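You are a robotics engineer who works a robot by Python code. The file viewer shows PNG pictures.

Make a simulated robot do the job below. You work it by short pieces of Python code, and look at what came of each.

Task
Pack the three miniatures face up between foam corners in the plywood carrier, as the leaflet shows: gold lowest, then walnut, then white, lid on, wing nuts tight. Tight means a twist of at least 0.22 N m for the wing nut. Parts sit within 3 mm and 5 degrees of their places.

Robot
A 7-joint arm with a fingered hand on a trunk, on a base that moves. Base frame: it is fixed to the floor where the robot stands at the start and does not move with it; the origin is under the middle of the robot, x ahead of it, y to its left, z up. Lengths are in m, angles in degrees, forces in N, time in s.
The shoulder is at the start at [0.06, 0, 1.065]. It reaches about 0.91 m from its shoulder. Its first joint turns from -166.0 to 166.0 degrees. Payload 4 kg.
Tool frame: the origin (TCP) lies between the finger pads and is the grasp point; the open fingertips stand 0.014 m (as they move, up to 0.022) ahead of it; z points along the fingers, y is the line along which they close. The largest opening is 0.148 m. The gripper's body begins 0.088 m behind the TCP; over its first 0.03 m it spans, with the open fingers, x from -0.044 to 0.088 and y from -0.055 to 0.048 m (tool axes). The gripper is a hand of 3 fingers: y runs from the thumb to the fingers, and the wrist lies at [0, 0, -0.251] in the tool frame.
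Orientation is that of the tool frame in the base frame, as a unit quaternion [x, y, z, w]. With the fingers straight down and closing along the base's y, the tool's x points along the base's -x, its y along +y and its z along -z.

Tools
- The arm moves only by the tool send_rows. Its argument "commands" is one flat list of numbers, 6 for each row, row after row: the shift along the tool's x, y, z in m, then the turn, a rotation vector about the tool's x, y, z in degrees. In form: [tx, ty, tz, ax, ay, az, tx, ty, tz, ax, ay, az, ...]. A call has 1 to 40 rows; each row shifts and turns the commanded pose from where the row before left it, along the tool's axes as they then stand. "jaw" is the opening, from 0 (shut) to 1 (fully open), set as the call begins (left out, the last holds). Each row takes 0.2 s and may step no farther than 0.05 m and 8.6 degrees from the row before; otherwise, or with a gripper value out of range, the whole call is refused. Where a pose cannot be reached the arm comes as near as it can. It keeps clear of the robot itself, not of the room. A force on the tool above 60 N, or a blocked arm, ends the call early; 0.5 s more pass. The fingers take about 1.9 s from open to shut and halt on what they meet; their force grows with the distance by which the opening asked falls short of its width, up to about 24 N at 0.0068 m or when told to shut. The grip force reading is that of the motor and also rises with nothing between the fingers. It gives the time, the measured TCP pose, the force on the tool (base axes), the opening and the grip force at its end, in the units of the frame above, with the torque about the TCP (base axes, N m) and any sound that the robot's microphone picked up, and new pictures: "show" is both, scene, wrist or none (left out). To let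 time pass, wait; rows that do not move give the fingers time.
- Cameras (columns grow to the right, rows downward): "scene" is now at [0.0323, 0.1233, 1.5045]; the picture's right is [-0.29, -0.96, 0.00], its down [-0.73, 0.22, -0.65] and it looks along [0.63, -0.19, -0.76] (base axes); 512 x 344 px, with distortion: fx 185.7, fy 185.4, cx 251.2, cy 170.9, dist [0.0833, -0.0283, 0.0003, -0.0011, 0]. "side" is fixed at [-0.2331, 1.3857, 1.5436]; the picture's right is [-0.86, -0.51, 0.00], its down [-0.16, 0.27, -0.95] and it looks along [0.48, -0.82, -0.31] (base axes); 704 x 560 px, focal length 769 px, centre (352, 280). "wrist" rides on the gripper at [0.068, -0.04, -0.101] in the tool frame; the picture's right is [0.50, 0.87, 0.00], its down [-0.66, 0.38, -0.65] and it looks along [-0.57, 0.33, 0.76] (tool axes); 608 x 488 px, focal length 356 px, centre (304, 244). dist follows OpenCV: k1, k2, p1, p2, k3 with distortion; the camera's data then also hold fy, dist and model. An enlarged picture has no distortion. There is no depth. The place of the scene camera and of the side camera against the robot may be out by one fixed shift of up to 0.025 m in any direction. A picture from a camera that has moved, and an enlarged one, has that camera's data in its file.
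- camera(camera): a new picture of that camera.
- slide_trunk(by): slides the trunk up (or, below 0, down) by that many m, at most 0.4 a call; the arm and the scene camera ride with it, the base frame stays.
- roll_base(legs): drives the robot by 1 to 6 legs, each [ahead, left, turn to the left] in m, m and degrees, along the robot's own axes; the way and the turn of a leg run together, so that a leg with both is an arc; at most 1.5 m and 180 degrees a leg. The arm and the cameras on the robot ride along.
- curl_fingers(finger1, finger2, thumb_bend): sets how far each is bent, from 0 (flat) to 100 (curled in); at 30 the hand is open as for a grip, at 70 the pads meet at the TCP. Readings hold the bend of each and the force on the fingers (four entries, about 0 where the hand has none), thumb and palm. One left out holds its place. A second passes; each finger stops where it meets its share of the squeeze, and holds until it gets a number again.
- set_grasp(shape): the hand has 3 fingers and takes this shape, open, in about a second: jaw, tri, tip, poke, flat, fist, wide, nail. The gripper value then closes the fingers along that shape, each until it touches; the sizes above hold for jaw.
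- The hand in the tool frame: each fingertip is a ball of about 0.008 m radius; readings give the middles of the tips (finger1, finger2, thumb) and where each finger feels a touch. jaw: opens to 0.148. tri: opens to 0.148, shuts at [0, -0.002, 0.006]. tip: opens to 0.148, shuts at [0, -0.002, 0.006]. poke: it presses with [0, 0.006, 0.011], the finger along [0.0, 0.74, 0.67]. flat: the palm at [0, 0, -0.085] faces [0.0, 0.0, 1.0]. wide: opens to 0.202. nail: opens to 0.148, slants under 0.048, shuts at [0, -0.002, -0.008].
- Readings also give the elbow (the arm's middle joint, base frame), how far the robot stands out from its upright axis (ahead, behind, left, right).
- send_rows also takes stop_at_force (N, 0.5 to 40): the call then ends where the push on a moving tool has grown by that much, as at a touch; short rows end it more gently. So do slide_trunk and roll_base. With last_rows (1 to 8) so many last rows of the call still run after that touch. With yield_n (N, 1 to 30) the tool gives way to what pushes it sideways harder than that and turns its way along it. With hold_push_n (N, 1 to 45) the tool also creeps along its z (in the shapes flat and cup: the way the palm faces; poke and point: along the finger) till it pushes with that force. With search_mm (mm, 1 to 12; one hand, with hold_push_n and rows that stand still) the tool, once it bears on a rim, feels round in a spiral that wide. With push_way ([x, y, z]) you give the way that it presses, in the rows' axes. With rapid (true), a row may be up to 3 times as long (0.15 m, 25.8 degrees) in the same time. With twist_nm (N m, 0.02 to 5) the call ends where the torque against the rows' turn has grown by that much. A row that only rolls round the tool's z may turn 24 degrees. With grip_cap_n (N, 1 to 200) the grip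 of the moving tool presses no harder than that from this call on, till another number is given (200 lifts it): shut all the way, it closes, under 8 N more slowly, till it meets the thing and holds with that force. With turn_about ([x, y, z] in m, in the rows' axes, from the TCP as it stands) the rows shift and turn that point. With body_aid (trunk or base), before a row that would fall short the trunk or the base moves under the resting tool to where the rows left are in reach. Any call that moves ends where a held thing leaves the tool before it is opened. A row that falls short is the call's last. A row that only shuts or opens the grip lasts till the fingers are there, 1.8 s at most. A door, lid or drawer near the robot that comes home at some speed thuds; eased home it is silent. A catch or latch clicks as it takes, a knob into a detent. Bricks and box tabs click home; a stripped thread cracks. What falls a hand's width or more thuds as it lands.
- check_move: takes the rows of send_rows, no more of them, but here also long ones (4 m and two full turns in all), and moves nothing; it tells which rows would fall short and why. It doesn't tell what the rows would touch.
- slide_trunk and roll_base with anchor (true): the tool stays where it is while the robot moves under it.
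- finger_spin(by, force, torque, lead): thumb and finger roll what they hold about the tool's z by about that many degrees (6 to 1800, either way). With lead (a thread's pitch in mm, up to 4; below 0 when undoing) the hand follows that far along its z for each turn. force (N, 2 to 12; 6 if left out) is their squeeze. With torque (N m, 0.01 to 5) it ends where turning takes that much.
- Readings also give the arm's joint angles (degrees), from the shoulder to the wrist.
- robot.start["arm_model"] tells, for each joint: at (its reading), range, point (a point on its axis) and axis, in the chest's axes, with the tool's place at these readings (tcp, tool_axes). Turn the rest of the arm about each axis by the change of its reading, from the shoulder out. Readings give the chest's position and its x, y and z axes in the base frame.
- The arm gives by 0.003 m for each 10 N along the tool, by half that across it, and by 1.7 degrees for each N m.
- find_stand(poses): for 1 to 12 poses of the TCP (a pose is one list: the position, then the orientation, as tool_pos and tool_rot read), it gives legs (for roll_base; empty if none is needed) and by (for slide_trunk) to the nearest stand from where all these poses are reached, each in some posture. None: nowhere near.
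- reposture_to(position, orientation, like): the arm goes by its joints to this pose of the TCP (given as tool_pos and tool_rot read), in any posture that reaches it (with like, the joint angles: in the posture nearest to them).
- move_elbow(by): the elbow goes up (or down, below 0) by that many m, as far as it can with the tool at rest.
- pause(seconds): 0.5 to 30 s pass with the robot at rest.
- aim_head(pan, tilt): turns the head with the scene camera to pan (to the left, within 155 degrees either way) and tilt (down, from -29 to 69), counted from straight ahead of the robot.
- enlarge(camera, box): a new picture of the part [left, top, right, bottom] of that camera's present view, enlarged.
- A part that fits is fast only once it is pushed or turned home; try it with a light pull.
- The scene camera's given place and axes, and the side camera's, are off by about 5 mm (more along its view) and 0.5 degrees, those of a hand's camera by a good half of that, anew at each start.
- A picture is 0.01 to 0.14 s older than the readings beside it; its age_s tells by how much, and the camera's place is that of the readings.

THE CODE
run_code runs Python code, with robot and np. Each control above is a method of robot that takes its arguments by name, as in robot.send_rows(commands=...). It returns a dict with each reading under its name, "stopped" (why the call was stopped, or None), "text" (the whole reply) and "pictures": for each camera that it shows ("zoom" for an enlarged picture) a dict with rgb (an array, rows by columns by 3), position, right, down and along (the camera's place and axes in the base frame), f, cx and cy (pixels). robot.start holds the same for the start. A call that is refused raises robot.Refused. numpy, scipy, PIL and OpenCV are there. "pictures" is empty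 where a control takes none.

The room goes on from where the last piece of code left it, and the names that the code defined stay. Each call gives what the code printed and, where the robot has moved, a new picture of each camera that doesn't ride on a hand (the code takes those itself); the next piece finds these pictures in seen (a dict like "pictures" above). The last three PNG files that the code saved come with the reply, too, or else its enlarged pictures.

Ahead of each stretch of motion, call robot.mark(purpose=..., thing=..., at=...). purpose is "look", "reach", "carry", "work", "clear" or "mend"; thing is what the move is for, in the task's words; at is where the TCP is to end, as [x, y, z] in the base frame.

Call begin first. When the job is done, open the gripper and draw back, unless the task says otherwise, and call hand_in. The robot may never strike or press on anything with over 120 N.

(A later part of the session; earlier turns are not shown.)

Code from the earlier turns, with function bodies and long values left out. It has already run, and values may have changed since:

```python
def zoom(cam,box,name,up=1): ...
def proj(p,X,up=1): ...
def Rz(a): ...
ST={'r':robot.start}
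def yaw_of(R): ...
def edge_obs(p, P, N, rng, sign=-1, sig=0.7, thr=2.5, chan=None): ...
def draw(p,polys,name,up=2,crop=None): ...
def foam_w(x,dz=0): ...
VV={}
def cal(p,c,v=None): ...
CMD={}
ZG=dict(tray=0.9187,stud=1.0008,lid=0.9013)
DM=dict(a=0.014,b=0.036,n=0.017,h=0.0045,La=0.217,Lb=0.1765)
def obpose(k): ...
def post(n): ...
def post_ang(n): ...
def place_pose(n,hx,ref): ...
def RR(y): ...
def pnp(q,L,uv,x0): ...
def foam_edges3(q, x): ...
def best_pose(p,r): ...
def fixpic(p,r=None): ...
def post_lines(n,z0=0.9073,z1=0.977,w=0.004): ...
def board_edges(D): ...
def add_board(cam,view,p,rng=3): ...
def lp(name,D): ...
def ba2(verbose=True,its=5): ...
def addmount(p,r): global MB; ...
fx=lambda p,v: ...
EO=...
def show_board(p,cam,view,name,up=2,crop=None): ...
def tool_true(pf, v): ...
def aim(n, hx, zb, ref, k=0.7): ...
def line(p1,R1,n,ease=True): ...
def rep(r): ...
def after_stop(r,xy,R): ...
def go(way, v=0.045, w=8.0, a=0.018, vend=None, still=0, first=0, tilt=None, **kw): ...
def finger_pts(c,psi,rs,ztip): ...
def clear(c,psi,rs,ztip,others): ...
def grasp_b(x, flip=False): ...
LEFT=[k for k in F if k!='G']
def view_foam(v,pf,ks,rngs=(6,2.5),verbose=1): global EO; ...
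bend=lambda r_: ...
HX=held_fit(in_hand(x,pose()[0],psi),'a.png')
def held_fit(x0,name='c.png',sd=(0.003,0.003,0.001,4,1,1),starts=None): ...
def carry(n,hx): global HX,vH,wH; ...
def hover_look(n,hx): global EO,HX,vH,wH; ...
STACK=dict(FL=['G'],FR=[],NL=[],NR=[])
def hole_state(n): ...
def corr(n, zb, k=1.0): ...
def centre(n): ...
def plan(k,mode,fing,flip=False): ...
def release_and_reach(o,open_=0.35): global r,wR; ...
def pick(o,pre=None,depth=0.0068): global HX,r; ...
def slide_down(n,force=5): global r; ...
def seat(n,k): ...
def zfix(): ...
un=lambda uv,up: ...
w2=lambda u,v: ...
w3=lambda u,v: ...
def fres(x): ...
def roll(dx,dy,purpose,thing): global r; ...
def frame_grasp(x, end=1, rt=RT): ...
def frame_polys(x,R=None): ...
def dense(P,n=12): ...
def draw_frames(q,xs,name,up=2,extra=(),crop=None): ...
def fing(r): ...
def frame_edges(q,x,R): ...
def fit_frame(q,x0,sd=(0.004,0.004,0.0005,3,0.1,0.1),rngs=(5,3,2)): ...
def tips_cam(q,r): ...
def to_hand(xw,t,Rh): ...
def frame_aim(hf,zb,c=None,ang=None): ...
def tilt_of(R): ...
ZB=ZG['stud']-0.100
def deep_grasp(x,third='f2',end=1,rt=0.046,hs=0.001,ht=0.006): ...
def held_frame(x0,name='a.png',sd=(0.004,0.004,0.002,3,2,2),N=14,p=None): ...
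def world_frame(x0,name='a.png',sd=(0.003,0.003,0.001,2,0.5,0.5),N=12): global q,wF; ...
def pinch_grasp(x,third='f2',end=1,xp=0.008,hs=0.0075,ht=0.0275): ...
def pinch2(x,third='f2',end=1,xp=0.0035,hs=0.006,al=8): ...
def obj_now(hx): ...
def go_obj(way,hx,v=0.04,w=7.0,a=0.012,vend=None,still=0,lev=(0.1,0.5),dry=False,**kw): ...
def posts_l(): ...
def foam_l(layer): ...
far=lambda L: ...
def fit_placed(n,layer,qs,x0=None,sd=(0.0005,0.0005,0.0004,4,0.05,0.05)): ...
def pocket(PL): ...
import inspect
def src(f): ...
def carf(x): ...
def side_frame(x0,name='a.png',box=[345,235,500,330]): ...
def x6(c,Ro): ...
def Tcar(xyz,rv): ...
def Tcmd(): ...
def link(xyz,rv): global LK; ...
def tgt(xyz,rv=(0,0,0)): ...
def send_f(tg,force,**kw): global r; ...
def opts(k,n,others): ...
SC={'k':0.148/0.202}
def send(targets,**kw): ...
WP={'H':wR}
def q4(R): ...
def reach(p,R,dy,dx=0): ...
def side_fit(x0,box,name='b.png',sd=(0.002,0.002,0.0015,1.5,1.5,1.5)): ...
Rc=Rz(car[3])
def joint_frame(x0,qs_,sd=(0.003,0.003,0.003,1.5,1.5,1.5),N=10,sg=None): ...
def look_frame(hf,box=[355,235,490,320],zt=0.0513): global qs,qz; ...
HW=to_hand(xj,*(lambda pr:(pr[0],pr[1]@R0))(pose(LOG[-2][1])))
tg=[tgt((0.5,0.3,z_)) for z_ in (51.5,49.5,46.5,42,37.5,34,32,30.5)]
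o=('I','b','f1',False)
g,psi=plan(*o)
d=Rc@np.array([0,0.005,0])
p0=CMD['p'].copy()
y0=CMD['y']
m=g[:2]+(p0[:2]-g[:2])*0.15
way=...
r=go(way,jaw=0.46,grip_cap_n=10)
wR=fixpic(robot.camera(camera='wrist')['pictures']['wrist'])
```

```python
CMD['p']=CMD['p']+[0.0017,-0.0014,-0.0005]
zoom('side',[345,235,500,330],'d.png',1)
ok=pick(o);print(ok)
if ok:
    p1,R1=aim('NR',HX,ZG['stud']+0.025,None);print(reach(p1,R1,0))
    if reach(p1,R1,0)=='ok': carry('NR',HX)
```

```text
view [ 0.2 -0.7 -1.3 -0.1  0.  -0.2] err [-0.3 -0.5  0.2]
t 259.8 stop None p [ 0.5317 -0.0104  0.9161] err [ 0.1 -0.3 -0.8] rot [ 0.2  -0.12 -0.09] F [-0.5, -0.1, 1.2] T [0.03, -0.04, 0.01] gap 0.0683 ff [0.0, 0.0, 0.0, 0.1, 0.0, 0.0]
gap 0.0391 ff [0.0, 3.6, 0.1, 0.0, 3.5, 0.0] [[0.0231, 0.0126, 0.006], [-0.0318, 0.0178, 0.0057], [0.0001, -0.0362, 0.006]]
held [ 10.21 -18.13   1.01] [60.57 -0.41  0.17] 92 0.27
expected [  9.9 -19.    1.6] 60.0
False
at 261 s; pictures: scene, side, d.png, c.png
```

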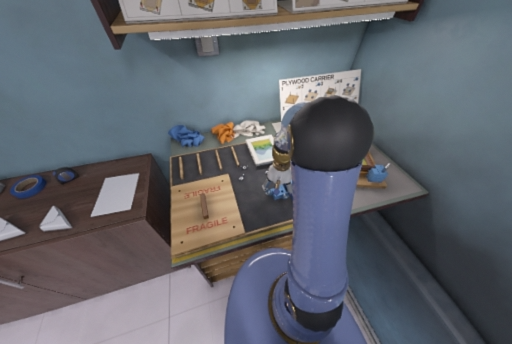

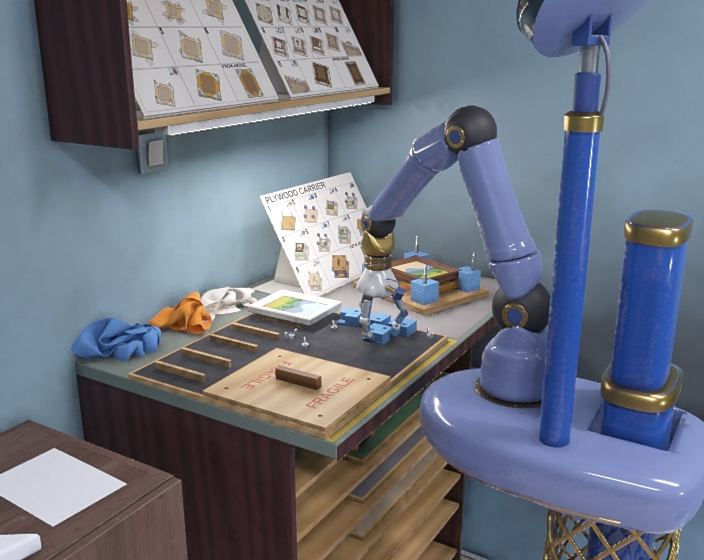

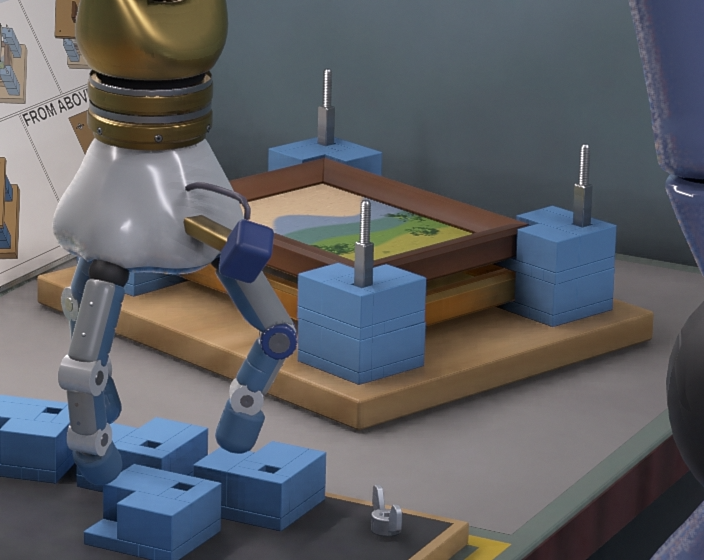

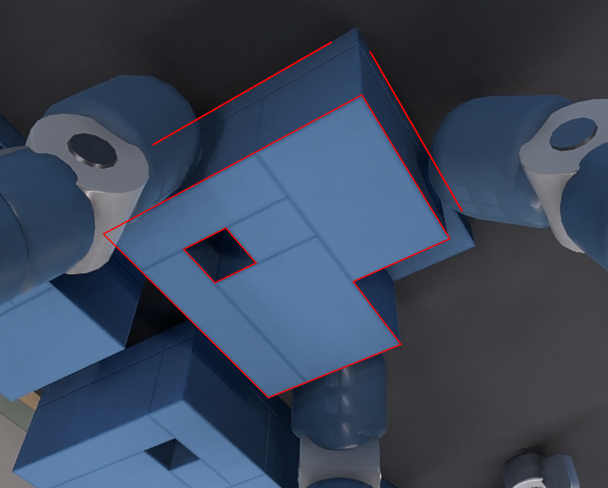

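```python
r=robot.curl_fingers(finger1=61.8);ST['r']=r;fing(r)
HX=held_fit(HX,'c.png')
```

```text
bend [61.0, 55.0, 56.0] r [0.0237, 0.0368, 0.0361] [[0.0205, 0.0119, 0.0057], [-0.0323, 0.0176, 0.0046], [-0.0007, -0.0361, 0.0074]] ff [0.8, 1.6, 0.1, 0.0, 2.2, 0.0] [[0.0154, 0.0087, 0.0064], [-0.0291, 0.0121, 0.0047], [-0.0029, -0.0308, 0.0071]]
held [ 10.98 -19.22   1.6 ] [59.09  0.84  0.01] 91 0.27
at 262 s; pictures: scene, side, c.png
```

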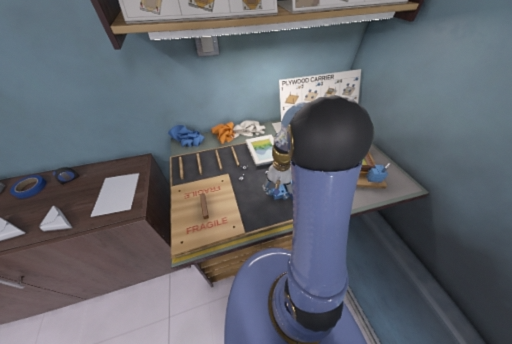

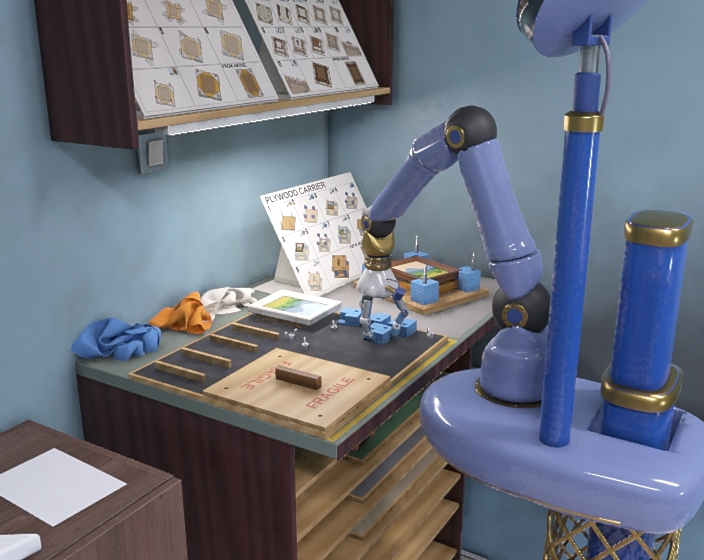

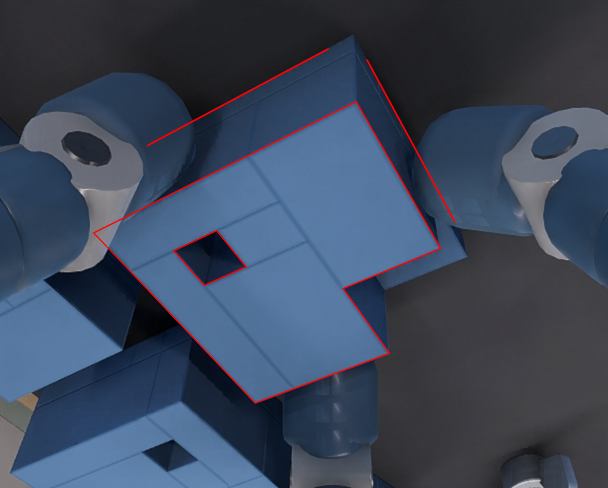

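```python
p1,R1=aim('NR',HX,ZG['stud']+0.025,None);t_=reach(p1,R1,0);print(t_,yaw_of(R1))
if t_=='ok': carry('NR',HX)
```

```text
ok -79.53796831307237
t 265.8 stop None p [ 0.4918 -0.4188  1.0266] err [-0.5  0.3 -1.7] rot [ 0.1  -0.23  0.09] F [-0.6, -0.4, -0.9] T [0.0, 0.01, 0.0] gap 0.0375 ff [0.7, 1.9, 0.0, 0.0, 1.8, 0.0]
wrist [-0.94 -1.68  1.22 -1.33  5.72  1.39] [0.27 1.86 2.14 0.59 0.67 0.54]
h16 [-0.18  0.13  0.   -0.17 -0.24  0.05] res 0.25
{'tray': 0.9178, 'stud': 1.0, 'lid': 0.9007} {'a': 0.01408, 'b': 0.03609, 'n': 0.01706, 'h': 0.00448, 'La': 0.21607, 'Lb': 0.17617, 'mb': 0.0315, 'Hs': 0.10044} car [  0.6074  -0.3886   1.     -20.4442]
held [ 11.33 -19.18   1.12] [59.47  1.96  0.54] 81 0.42
board pts 17 hole-post mm [0.47 0.09 3.19] ang 0.38129056454472376 lean [-2.1152 -0.9459]
at 266 s; pictures: scene, side, b.png, a.png
```

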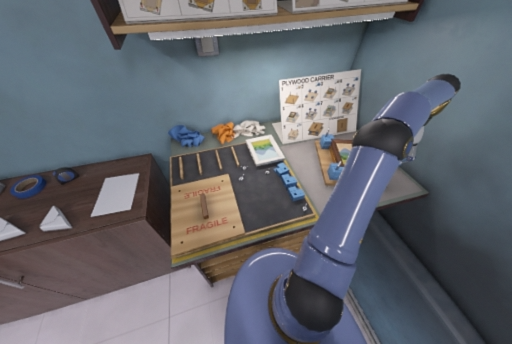

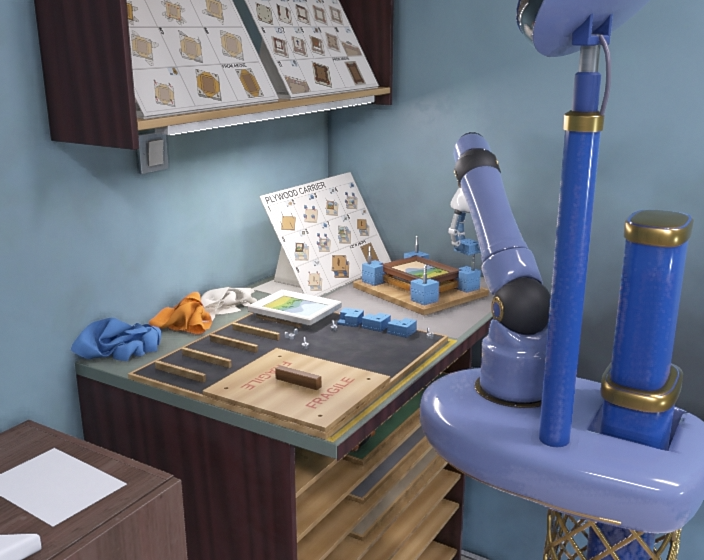

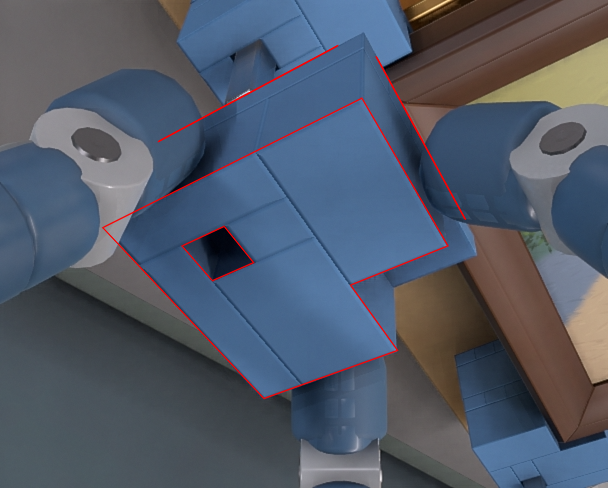

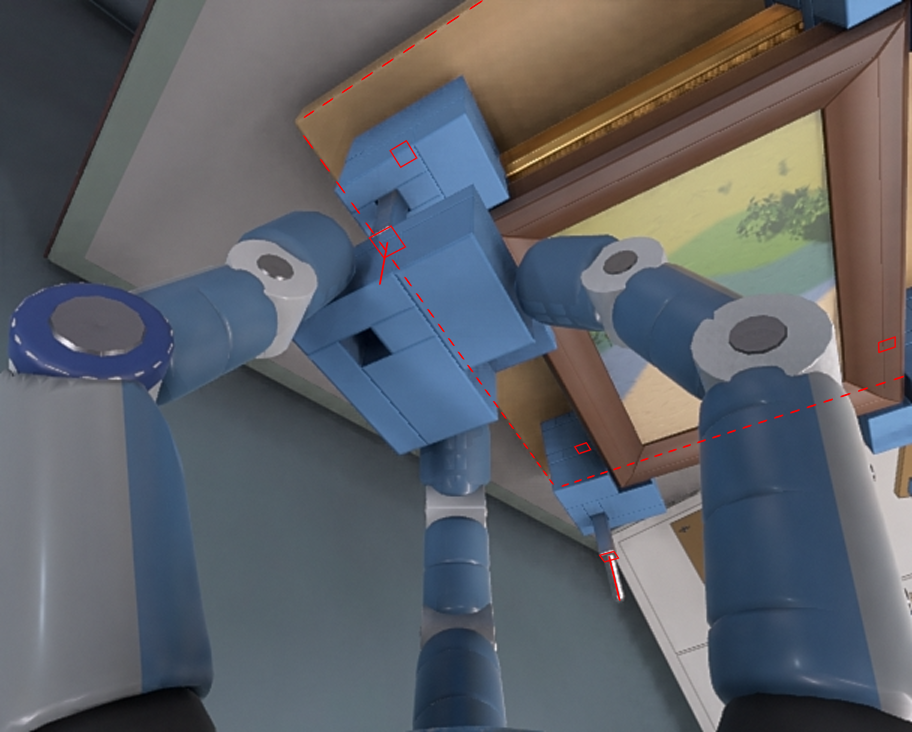

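```python
ok=slide_down('NR');print(ok)
if ok: STACK['NR'].append('I')
zoom('side',[420,235,500,310],'a.png',1)
```

```text
t 268.9 stop None p [ 0.4923 -0.4196  0.9721] err [-0.4 -0.6 -1.4] rot [ 0.15 -0.45 -0.08] F [-0.7, 0.4, 0.8] T [-0.06, 0.01, -0.03] gap 0.0379 ff [0.0, 1.1, 0.1, 0.0, 1.4, 0.1]
held [ 11.55 -19.2    4.18] [59.47  1.26  0.47] 79 0.27
top above its place mm 1.8 xy [ 0.  -0.9] ang -0.1 lean [ 0.0879 -0.08  ]
True
at 269 s; pictures: scene, side, c.png, a.png
```

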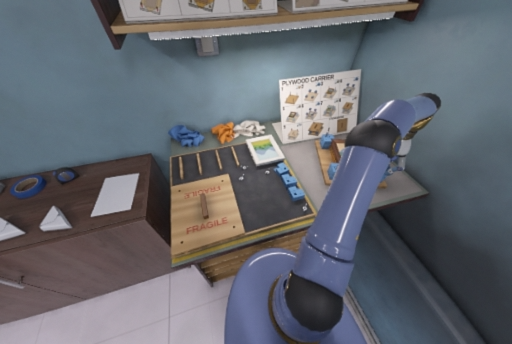

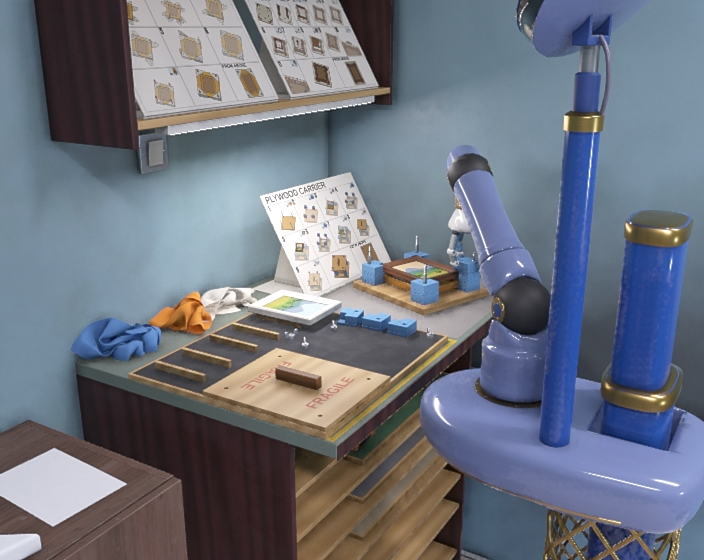

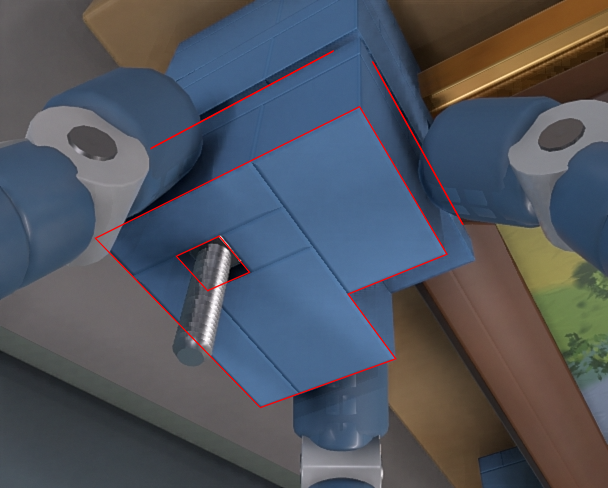

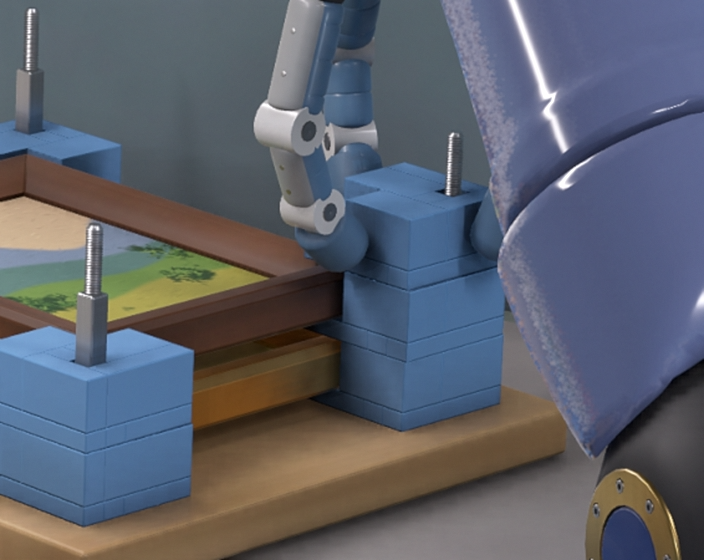

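```python
o=('J','a','f2');release_and_reach(o,0.46);WP['J']=wR
g,psi=plan(*o);print(clear(g,psi,[0.074*0.35+0.008]*3,ZG['tray']-0.0068,['K','L']))
z=robot.enlarge(camera='side',box=[345,235,500,330])['pictures']['zoom'];qs=cal(z,'side','side0');x=fit_placed('NR',3,[qs],x0=np.r_[post('NR')[:2],ZB+0.077,post_ang('NR'),0,0]);draw(qs,[foam_w(x)],'b.png',1.2)
```

```text
t 273.3 stop None p [ 0.4988 -0.0756  0.9557] err [-0.2  0.8  0.7] rot [ 0.34 -0.12  0.18] F [0.5, 0.0, 0.2] T [-0.03, 0.01, -0.03] gap 0.0682 ff [0.0, 0.0, 0.0, 0.0, 0.0, 0.0]
{}
NR off mm [0.61 0.15 2.34] ang -0.9 54
at 273 s; pictures: scene, side, a.png, b.png
```

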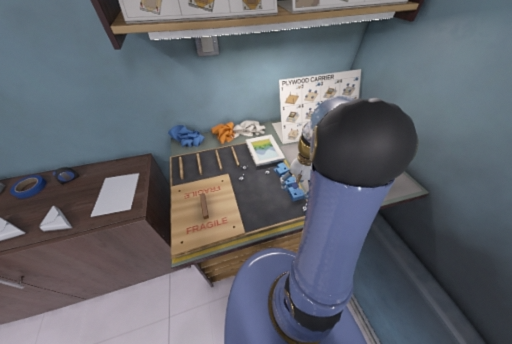

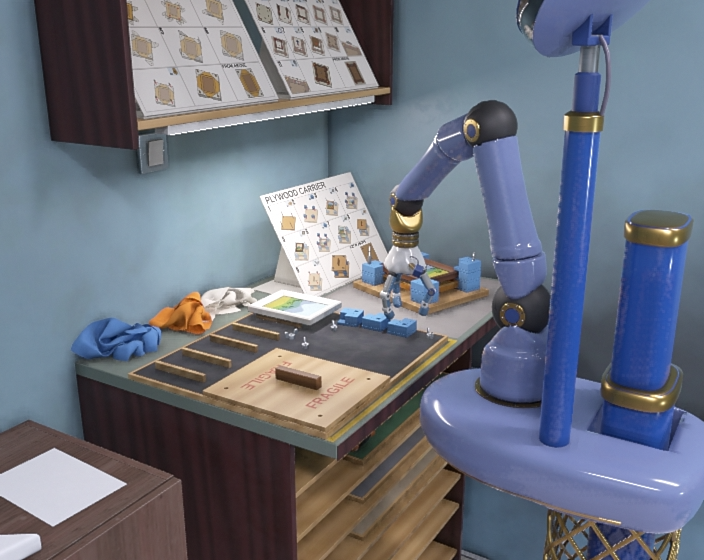

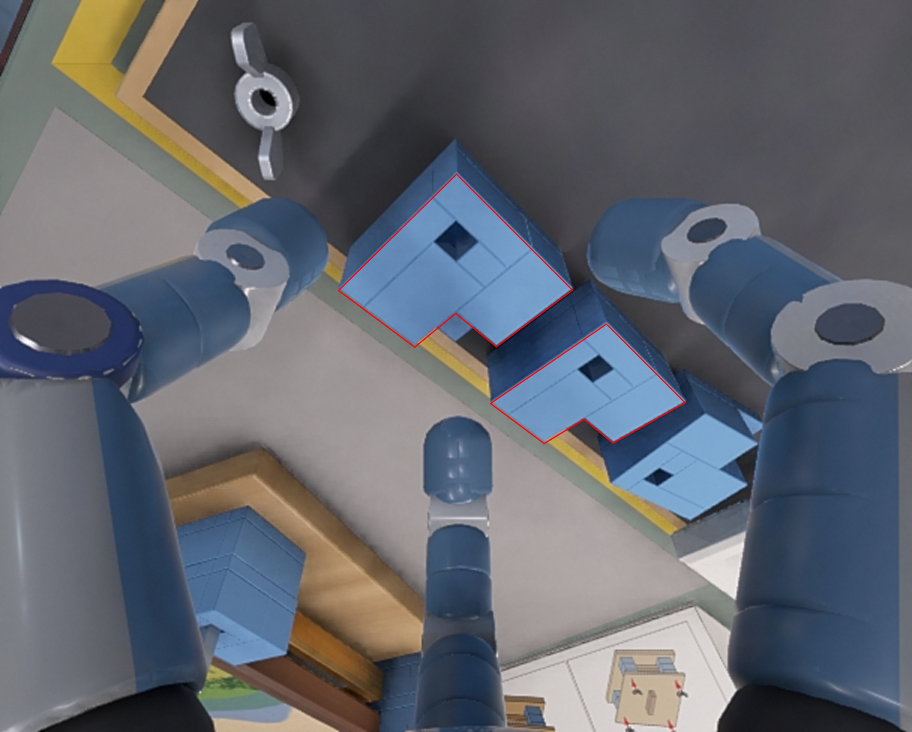

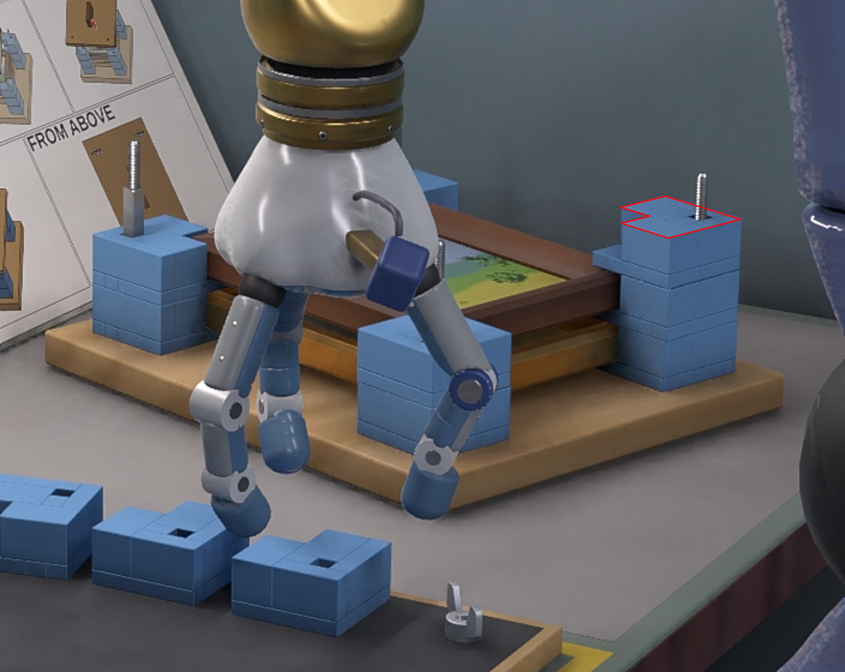

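```python
ok=pick(o,pre=0.35);print(ok)
if ok: carry('NL',HX)
```

```text
view [-0.1  0.5 -0.2 -0.4 -0.4  0.1] err [0.1 0.5 1.2]
t 274.6 stop None p [ 0.4977 -0.0759  0.9156] err [-1.2  0.9 -0.9] rot [ 0.34 -0.12  0.17] F [0.2, 0.4, -0.7] T [-0.02, 0.01, 0.01] gap 0.0492 ff [0.0, 0.0, 0.0, 0.1, 0.1, 0.0]
gap 0.0358 ff [5.8, 5.9, 0.0, 0.0, 5.5, 0.1] [[0.0213, 0.013, 0.0064], [-0.0219, 0.012, 0.0051], [-0.0003, -0.0252, 0.0053]]
held [-4.64 -3.16  2.85] [-15.18  -0.34   0.13] 77 0.24
expected [-6.  -2.5  2.6] -15.0
True
t 278.8 stop None p [ 0.5397 -0.2734  1.0259] err [-0.  -0.2 -1.2] rot [ 0.4 -0.1  0. ] F [0.3, 0.3, -0.4] T [0.0, -0.01, -0.01] gap 0.0359 ff [5.0, 5.8, 0.1, 0.0, 5.0, 0.0]
wrist [-0.91 -1.63  1.16 -1.32  5.62  1.4 ] [0.26 1.86 2.14 0.59 0.66 0.54]
r17 [-0.1   0.53 -0.21 -0.38 -0.37  0.07] res 0.23
{'tray': 0.9179, 'stud': 1.0, 'lid': 0.9007} {'a': 0.01408, 'b': 0.03609, 'n': 0.01706, 'h': 0.00448, 'La': 0.21608, 'Lb': 0.17618, 'mb': 0.03151, 'Hs': 0.10044} car [  0.6074  -0.3886   1.     -20.4456]
held [-3.81 -2.75  2.93] [-14.41  -0.66   1.32] 78 0.45
board pts 0 hole-post mm [0.38 0.06 3.52] ang 0.8332816143886674 lean [ 0.4473 -1.9113]
at 279 s; pictures: scene, side, c.png, b.png, a.png
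```

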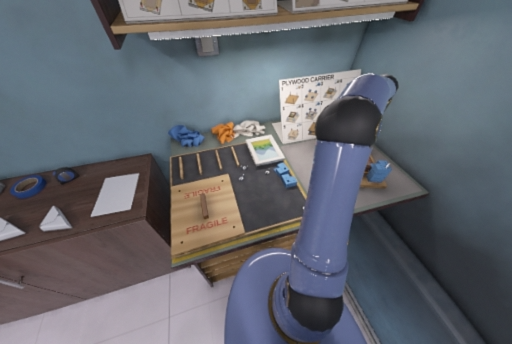

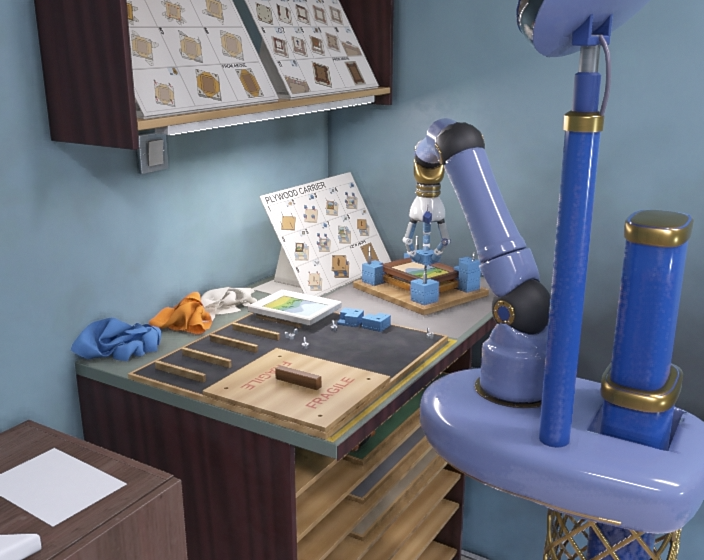

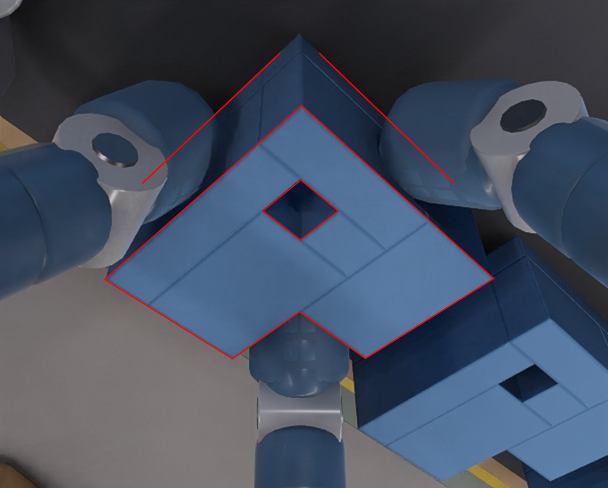

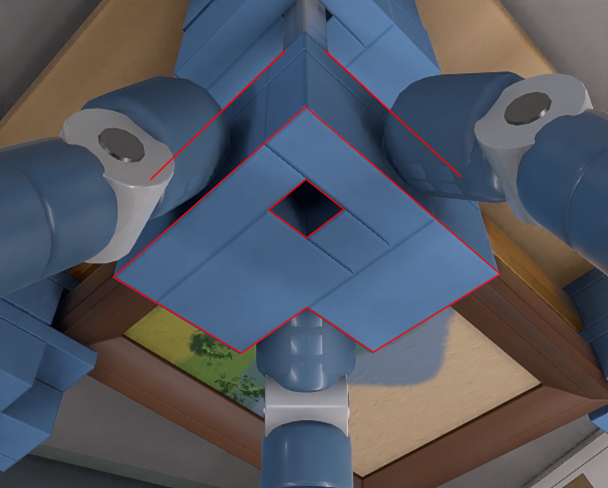

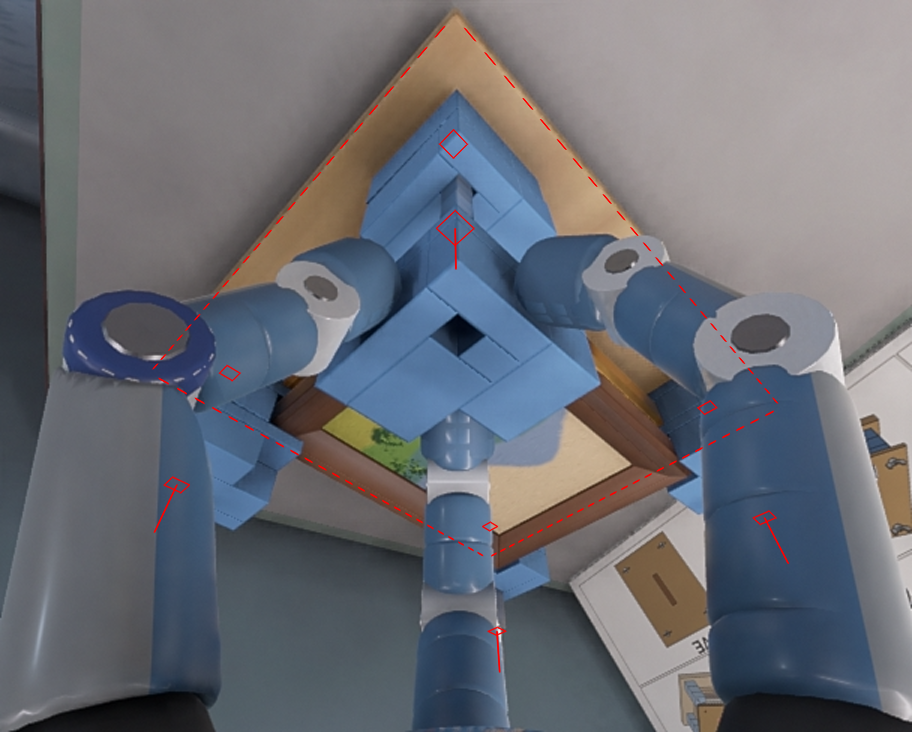

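```python
exec(inspect.getsource(add_board).replace('<16','<27'))
hover_look('NL',HX)
```

```text
wrist [-0.91 -1.63  1.16 -1.32  5.62  1.4 ] [0.26 1.86 2.14 0.59 0.66 0.54]
r17 [-0.1   0.53 -0.21 -0.38 -0.37  0.07] res 0.23
{'tray': 0.9179, 'stud': 1.0, 'lid': 0.9007} {'a': 0.01408, 'b': 0.03609, 'n': 0.01706, 'h': 0.00448, 'La': 0.21608, 'Lb': 0.17618, 'mb': 0.03151, 'Hs': 0.10044} car [  0.6074  -0.3886   1.     -20.4456]
held [-3.88 -2.82  3.11] [-14.36  -0.8    1.51] 78 0.39
board pts 0 hole-post mm [0.27 0.22 3.71] ang 0.8795821674845712 lean [ 0.5709 -2.1166]
at 279 s; pictures: b.png, a.png
```

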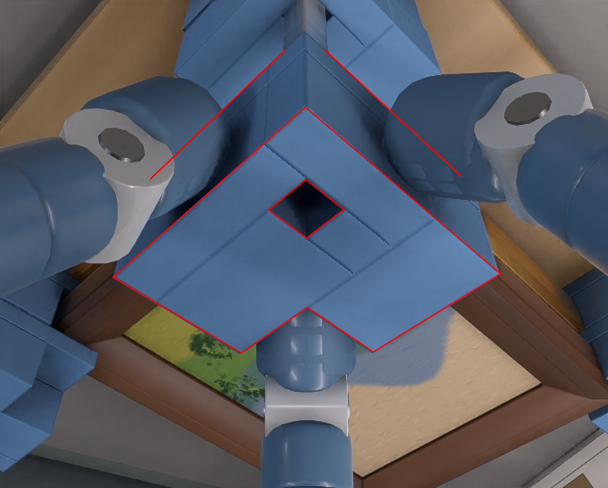

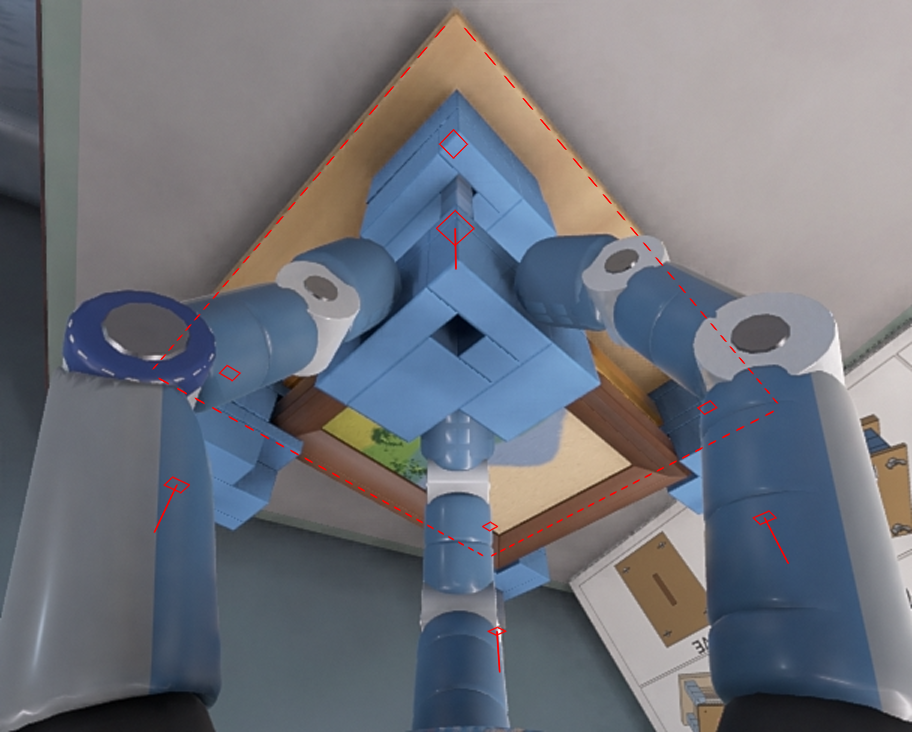

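```python
src_ab='''
def add_board(cam,view,p,rng=3):
    x=obpose('car');E=board_edges(DM);R=Rz(x[3]);pc=cal(p,cam,view if view in VV else None);P=E[:,:3]@R.T+x[:3];N=E[:,3:]@R.T
    fr=((P-pc['position'])@pc['along']>0.02)
    q,n,ok=edge_obs(pc,P,N,rng,sign=-1,thr=7,chan=[1,0,-1],sig=0.8)
    ok&=fr&(((pc['position']-P)*N).sum(1)<0.004)
    im=np.asarray(p['rgb']).astype(float);qi=np.clip(np.round(q+n*3).astype(int),0,[im.shape[1]-1,im.shape[0]-1]);c=im[qi[:,1],qi[:,0]]
    ok&=np.abs(c[:,0]-c[:,2])<18
    if ok.sum()>=4: EO.append(dict(ob='car',cam=cam,view=view,pic=p,kind='edge',model='board',q=q[ok],n=n[ok],idx=np.nonzero(ok)[0],sg=0.6))
    return ok.sum()
'''
exec(src_ab);hover_look('NL',HX)
```

```text
wrist [-0.91 -1.63  1.16 -1.32  5.62  1.4 ] [0.26 1.86 2.14 0.59 0.66 0.54]
r17 [-0.1   0.53 -0.21 -0.38 -0.37  0.07] res 0.23
{'tray': 0.9179, 'stud': 1.0, 'lid': 0.9007} {'a': 0.01408, 'b': 0.03609, 'n': 0.01706, 'h': 0.00448, 'La': 0.21608, 'Lb': 0.17618, 'mb': 0.03151, 'Hs': 0.10044} car [  0.6074  -0.3886   1.     -20.4456]
held [-3.83 -2.81  3.04] [-14.33  -0.87   1.51] 78 0.45
board pts 0 hole-post mm [0.24 0.17 3.64] ang 0.902320799616902 lean [ 0.6405 -2.1196]
at 279 s; pictures: b.png, a.png
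```

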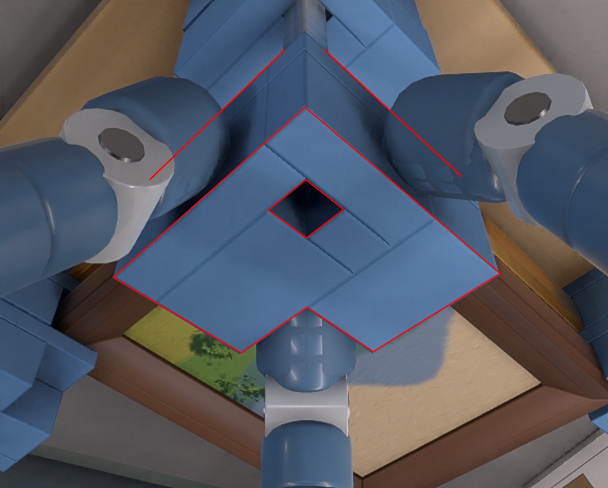

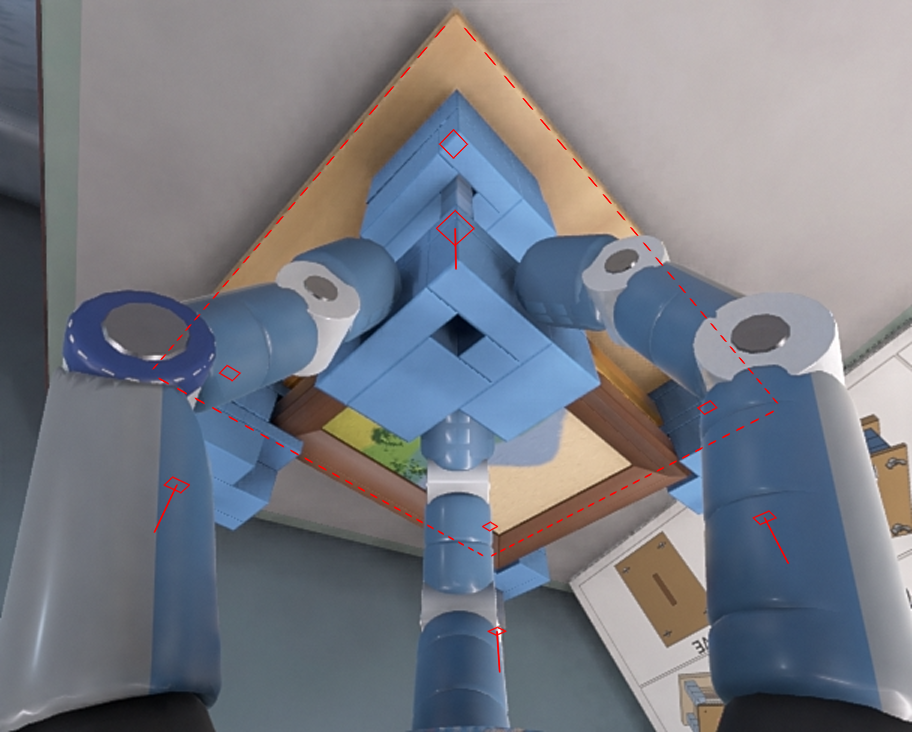

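```python
x=obpose('car');E=board_edges(DM);R=Rz(x[3]);pc=cal(wH,'wrist');P=E[:,:3]@R.T+x[:3];N=E[:,3:]@R.T
q_,n_,ok_=edge_obs(pc,P,N,5,sign=-1,thr=7,chan=[1,0,-1],sig=0.8);d_=((pc['position']-P)*N).sum(1)
print(ok_.sum(),np.round(d_[ok_],4));print(np.round(((q_-proj(pc,P))*n_).sum(1)[ok_],1))
im=np.asarray(wH['rgb']).astype(float);qi=np.clip(np.round(q_+n_*3).astype(int),0,[im.shape[1]-1,im.shape[0]-1]);c=im[qi[:,1],qi[:,0]];print((c[:,0]-c[:,2])[ok_])
z=zoom('side',[395,225,460,300],'a.png',1.3);draw(cal(z,'side','side0'),posts_l() if callable(posts_l) else posts_l,'a.png',1.3)
```

```text
84 [-0.2576 -0.2576 -0.2576 -0.2576 -0.2576 -0.2576 -0.2576 -0.2576 -0.2576 -0.2576 -0.2576 -0.2576 -0.2576 -0.2576 -0.2576 -0.2576 -0.2576 -0.2576 -0.2576
 -0.2576 -0.2576 -0.2576 -0.2576 -0.3004 -0.3004 -0.3004 -0.3004  0.0184  0.0184  0.0184  0.0184  0.0184  0.0184  0.0184  0.0184  0.0184  0.0184  0.0184
  0.0184  0.0184  0.0184  0.0184  0.0184  0.0184  0.0184  0.0184  0.0184  0.0184  0.0184  0.0213  0.0213  0.0213  0.0213  0.0213  0.0213  0.0213  0.0213
  0.0213  0.0213  0.0213  0.0213  0.0213  0.0213  0.0213  0.0213  0.0213  0.0213  0.0213  0.0213  0.0213  0.0213  0.0213  0.0213  0.0213  0.0213  0.0213
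  0.0213  0.0213  0.0213  0.0213  0.0213  0.0213  0.0213  0.0213]
[ 3.1 -2.6  4.   3.9  4.   4.   4.1  4.1  4.   4.1  4.   4.1  4.   4.   4.1  4.1  4.1  4.1  4.1  4.2  4.1  4.3 -2.7  0.5  1.   1.   0.6  2.6  2.3  2.   2.
  2.   2.2  2.4  2.2  2.   2.2  2.2  2.4  2.2  2.6  2.6  2.6  2.6  2.4  2.8  2.2  2.4  2.2  3.1  3.2  3.   3.   3.   3.2  3.2  3.1  3.1  3.   3.   2.9  2.8
  2.8  2.8  2.8  2.8  2.6  2.6  2.5  2.4  2.3  2.2  2.4  2.2  2.4  2.4  1.8  1.6  1.8  2.2  2.2  2.2  2.2  2.7]
[-51. -42.   5.   5.   5.   4.   6.   5.   5.   4.   4.   4.   6.   5.   5.   5.   5.   5.   5.   4.   6.   4. -67.  27. -90. -89. -85.   8.   9.  10.   8.
   9.   7.   7.   8.   8.   7.   7.   8.   7.   7.   7.   7.   8.   6.   6.   8.  10.  10.   6.   6.   5.   4.   5.   6.   4.   4.   5.   4.   4.   5.   4.
   6.   4.   5.   4.   5.   4.   5.   7.   5.   5.   6.   5.   4.   4.   6.   5.   4.   4.   4.   2.   4.   5.]
at 279 s; pictures: a.png
```

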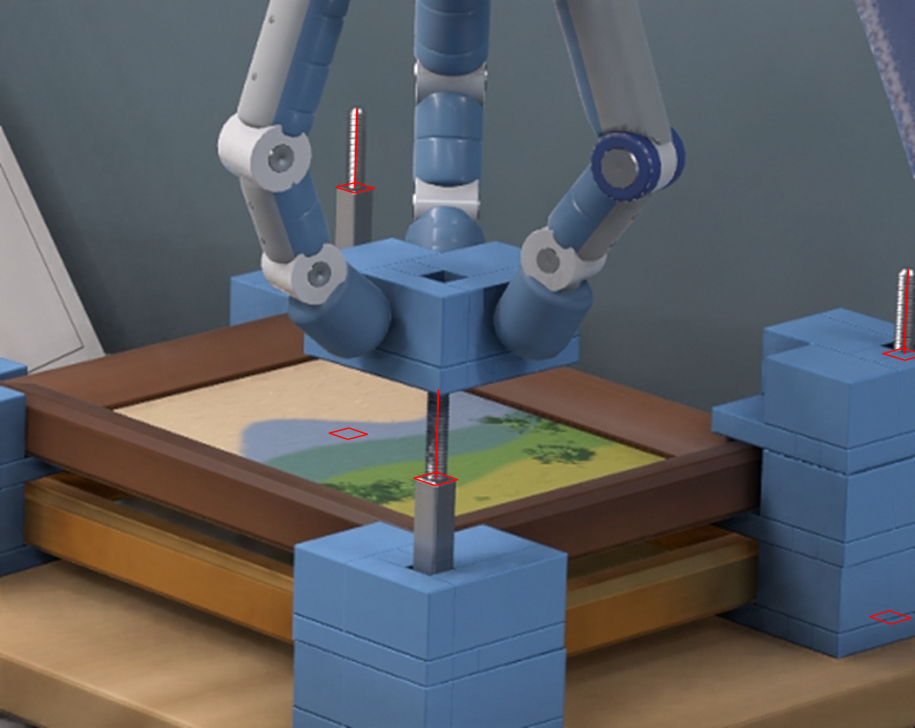

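```python
exec(src_ab.replace('<0.004','<-0.005'))
ok=slide_down('NL');print(ok)
if ok:
    STACK['NL'].append('J');o=('K','a','f2');release_and_reach(o,0.35);WP['K']=wR
    g,psi=plan(*o);print(clear(g,psi,[0.074*0.35+0.008]*3,ZG['tray']-0.0068,['L']))
    z=robot.enlarge(camera='side',box=[345,235,500,330])['pictures']['zoom'];qs=cal(z,'side','side0');x=fit_placed('NL',3,[qs],x0=np.r_[post('NL')[:2],ZB+0.0773,post_ang('NL'),0,0]);draw(qs,[foam_w(x)],'b.png',1.2)
```

```text
t 281.9 stop None p [ 0.5388 -0.2732  0.9725] err [-0.4 -0.4 -0.2] rot [ 0.13 -0.16  0.03] F [0.3, -0.2, 1.9] T [-0.03, -0.03, -0.05] gap 0.036 ff [3.4, 6.4, 0.0, 0.1, 3.0, 0.1]
held [-4.34 -3.06  5.82] [-14.65  -1.19   2.44] 66 0.27
top above its place mm 3.2 xy [-0.8 -0.1] ang -0.4 lean [ 0.2787 -0.9795]
False
at 282 s; pictures: scene, side, c.png
```

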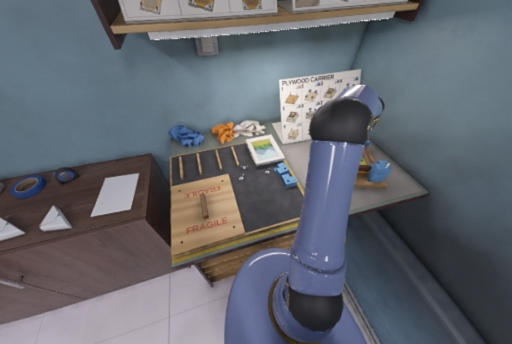

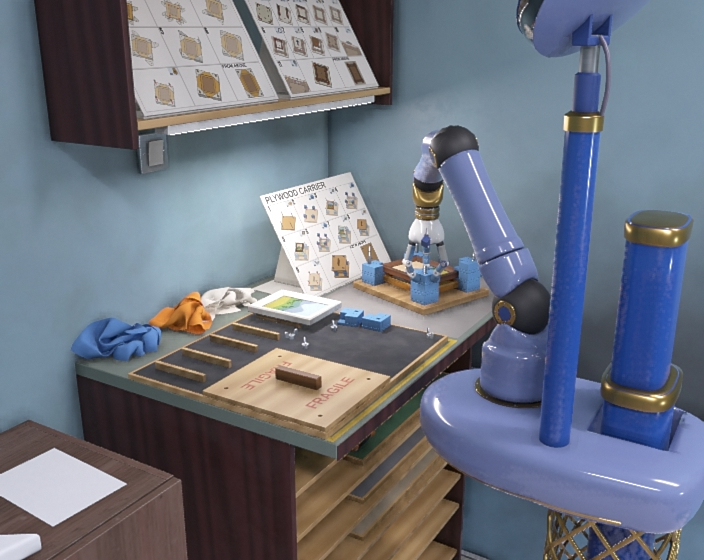

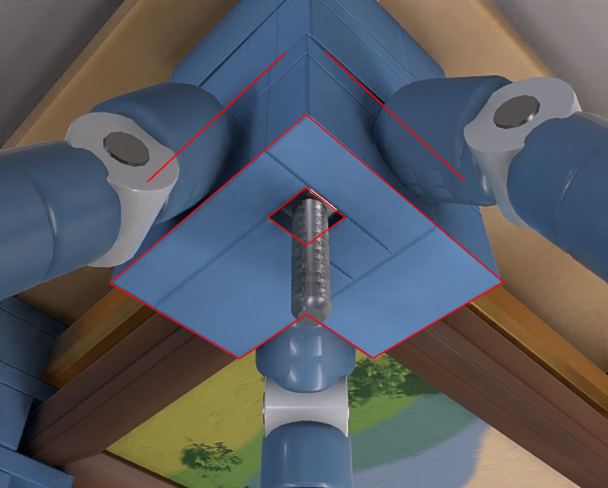

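```python
STACK['NL'].append('J');o=('K','a','f2');release_and_reach(o,0.35);WP['K']=wR
g,psi=plan(*o);print(clear(g,psi,[0.074*0.35+0.008]*3,ZG['tray']-0.0068,['L']))
z=robot.enlarge(camera='side',box=[345,235,500,330])['pictures']['zoom'];qs=cal(z,'side','side0');x=fit_placed('NL',3,[qs],x0=np.r_[post('NL')[:2],ZB+0.0773,post_ang('NL'),0,0]);draw(qs,[foam_w(x)],'b.png',1.2)
```

```text
t 286.3 stop None p [ 0.5657 -0.0772  0.9538] err [-1.3 -0.8 -1.2] rot [0.16 0.02 0.07] F [-0.1, 0.2, -0.3] T [0.0, 0.01, -0.01] gap 0.0525 ff [0.0, 0.0, 0.1, 0.1, 0.0, 0.0]
{}
NL off mm [0.14 0.35 2.23] ang -1.1 65
at 286 s; pictures: scene, side, a.png, b.png
```

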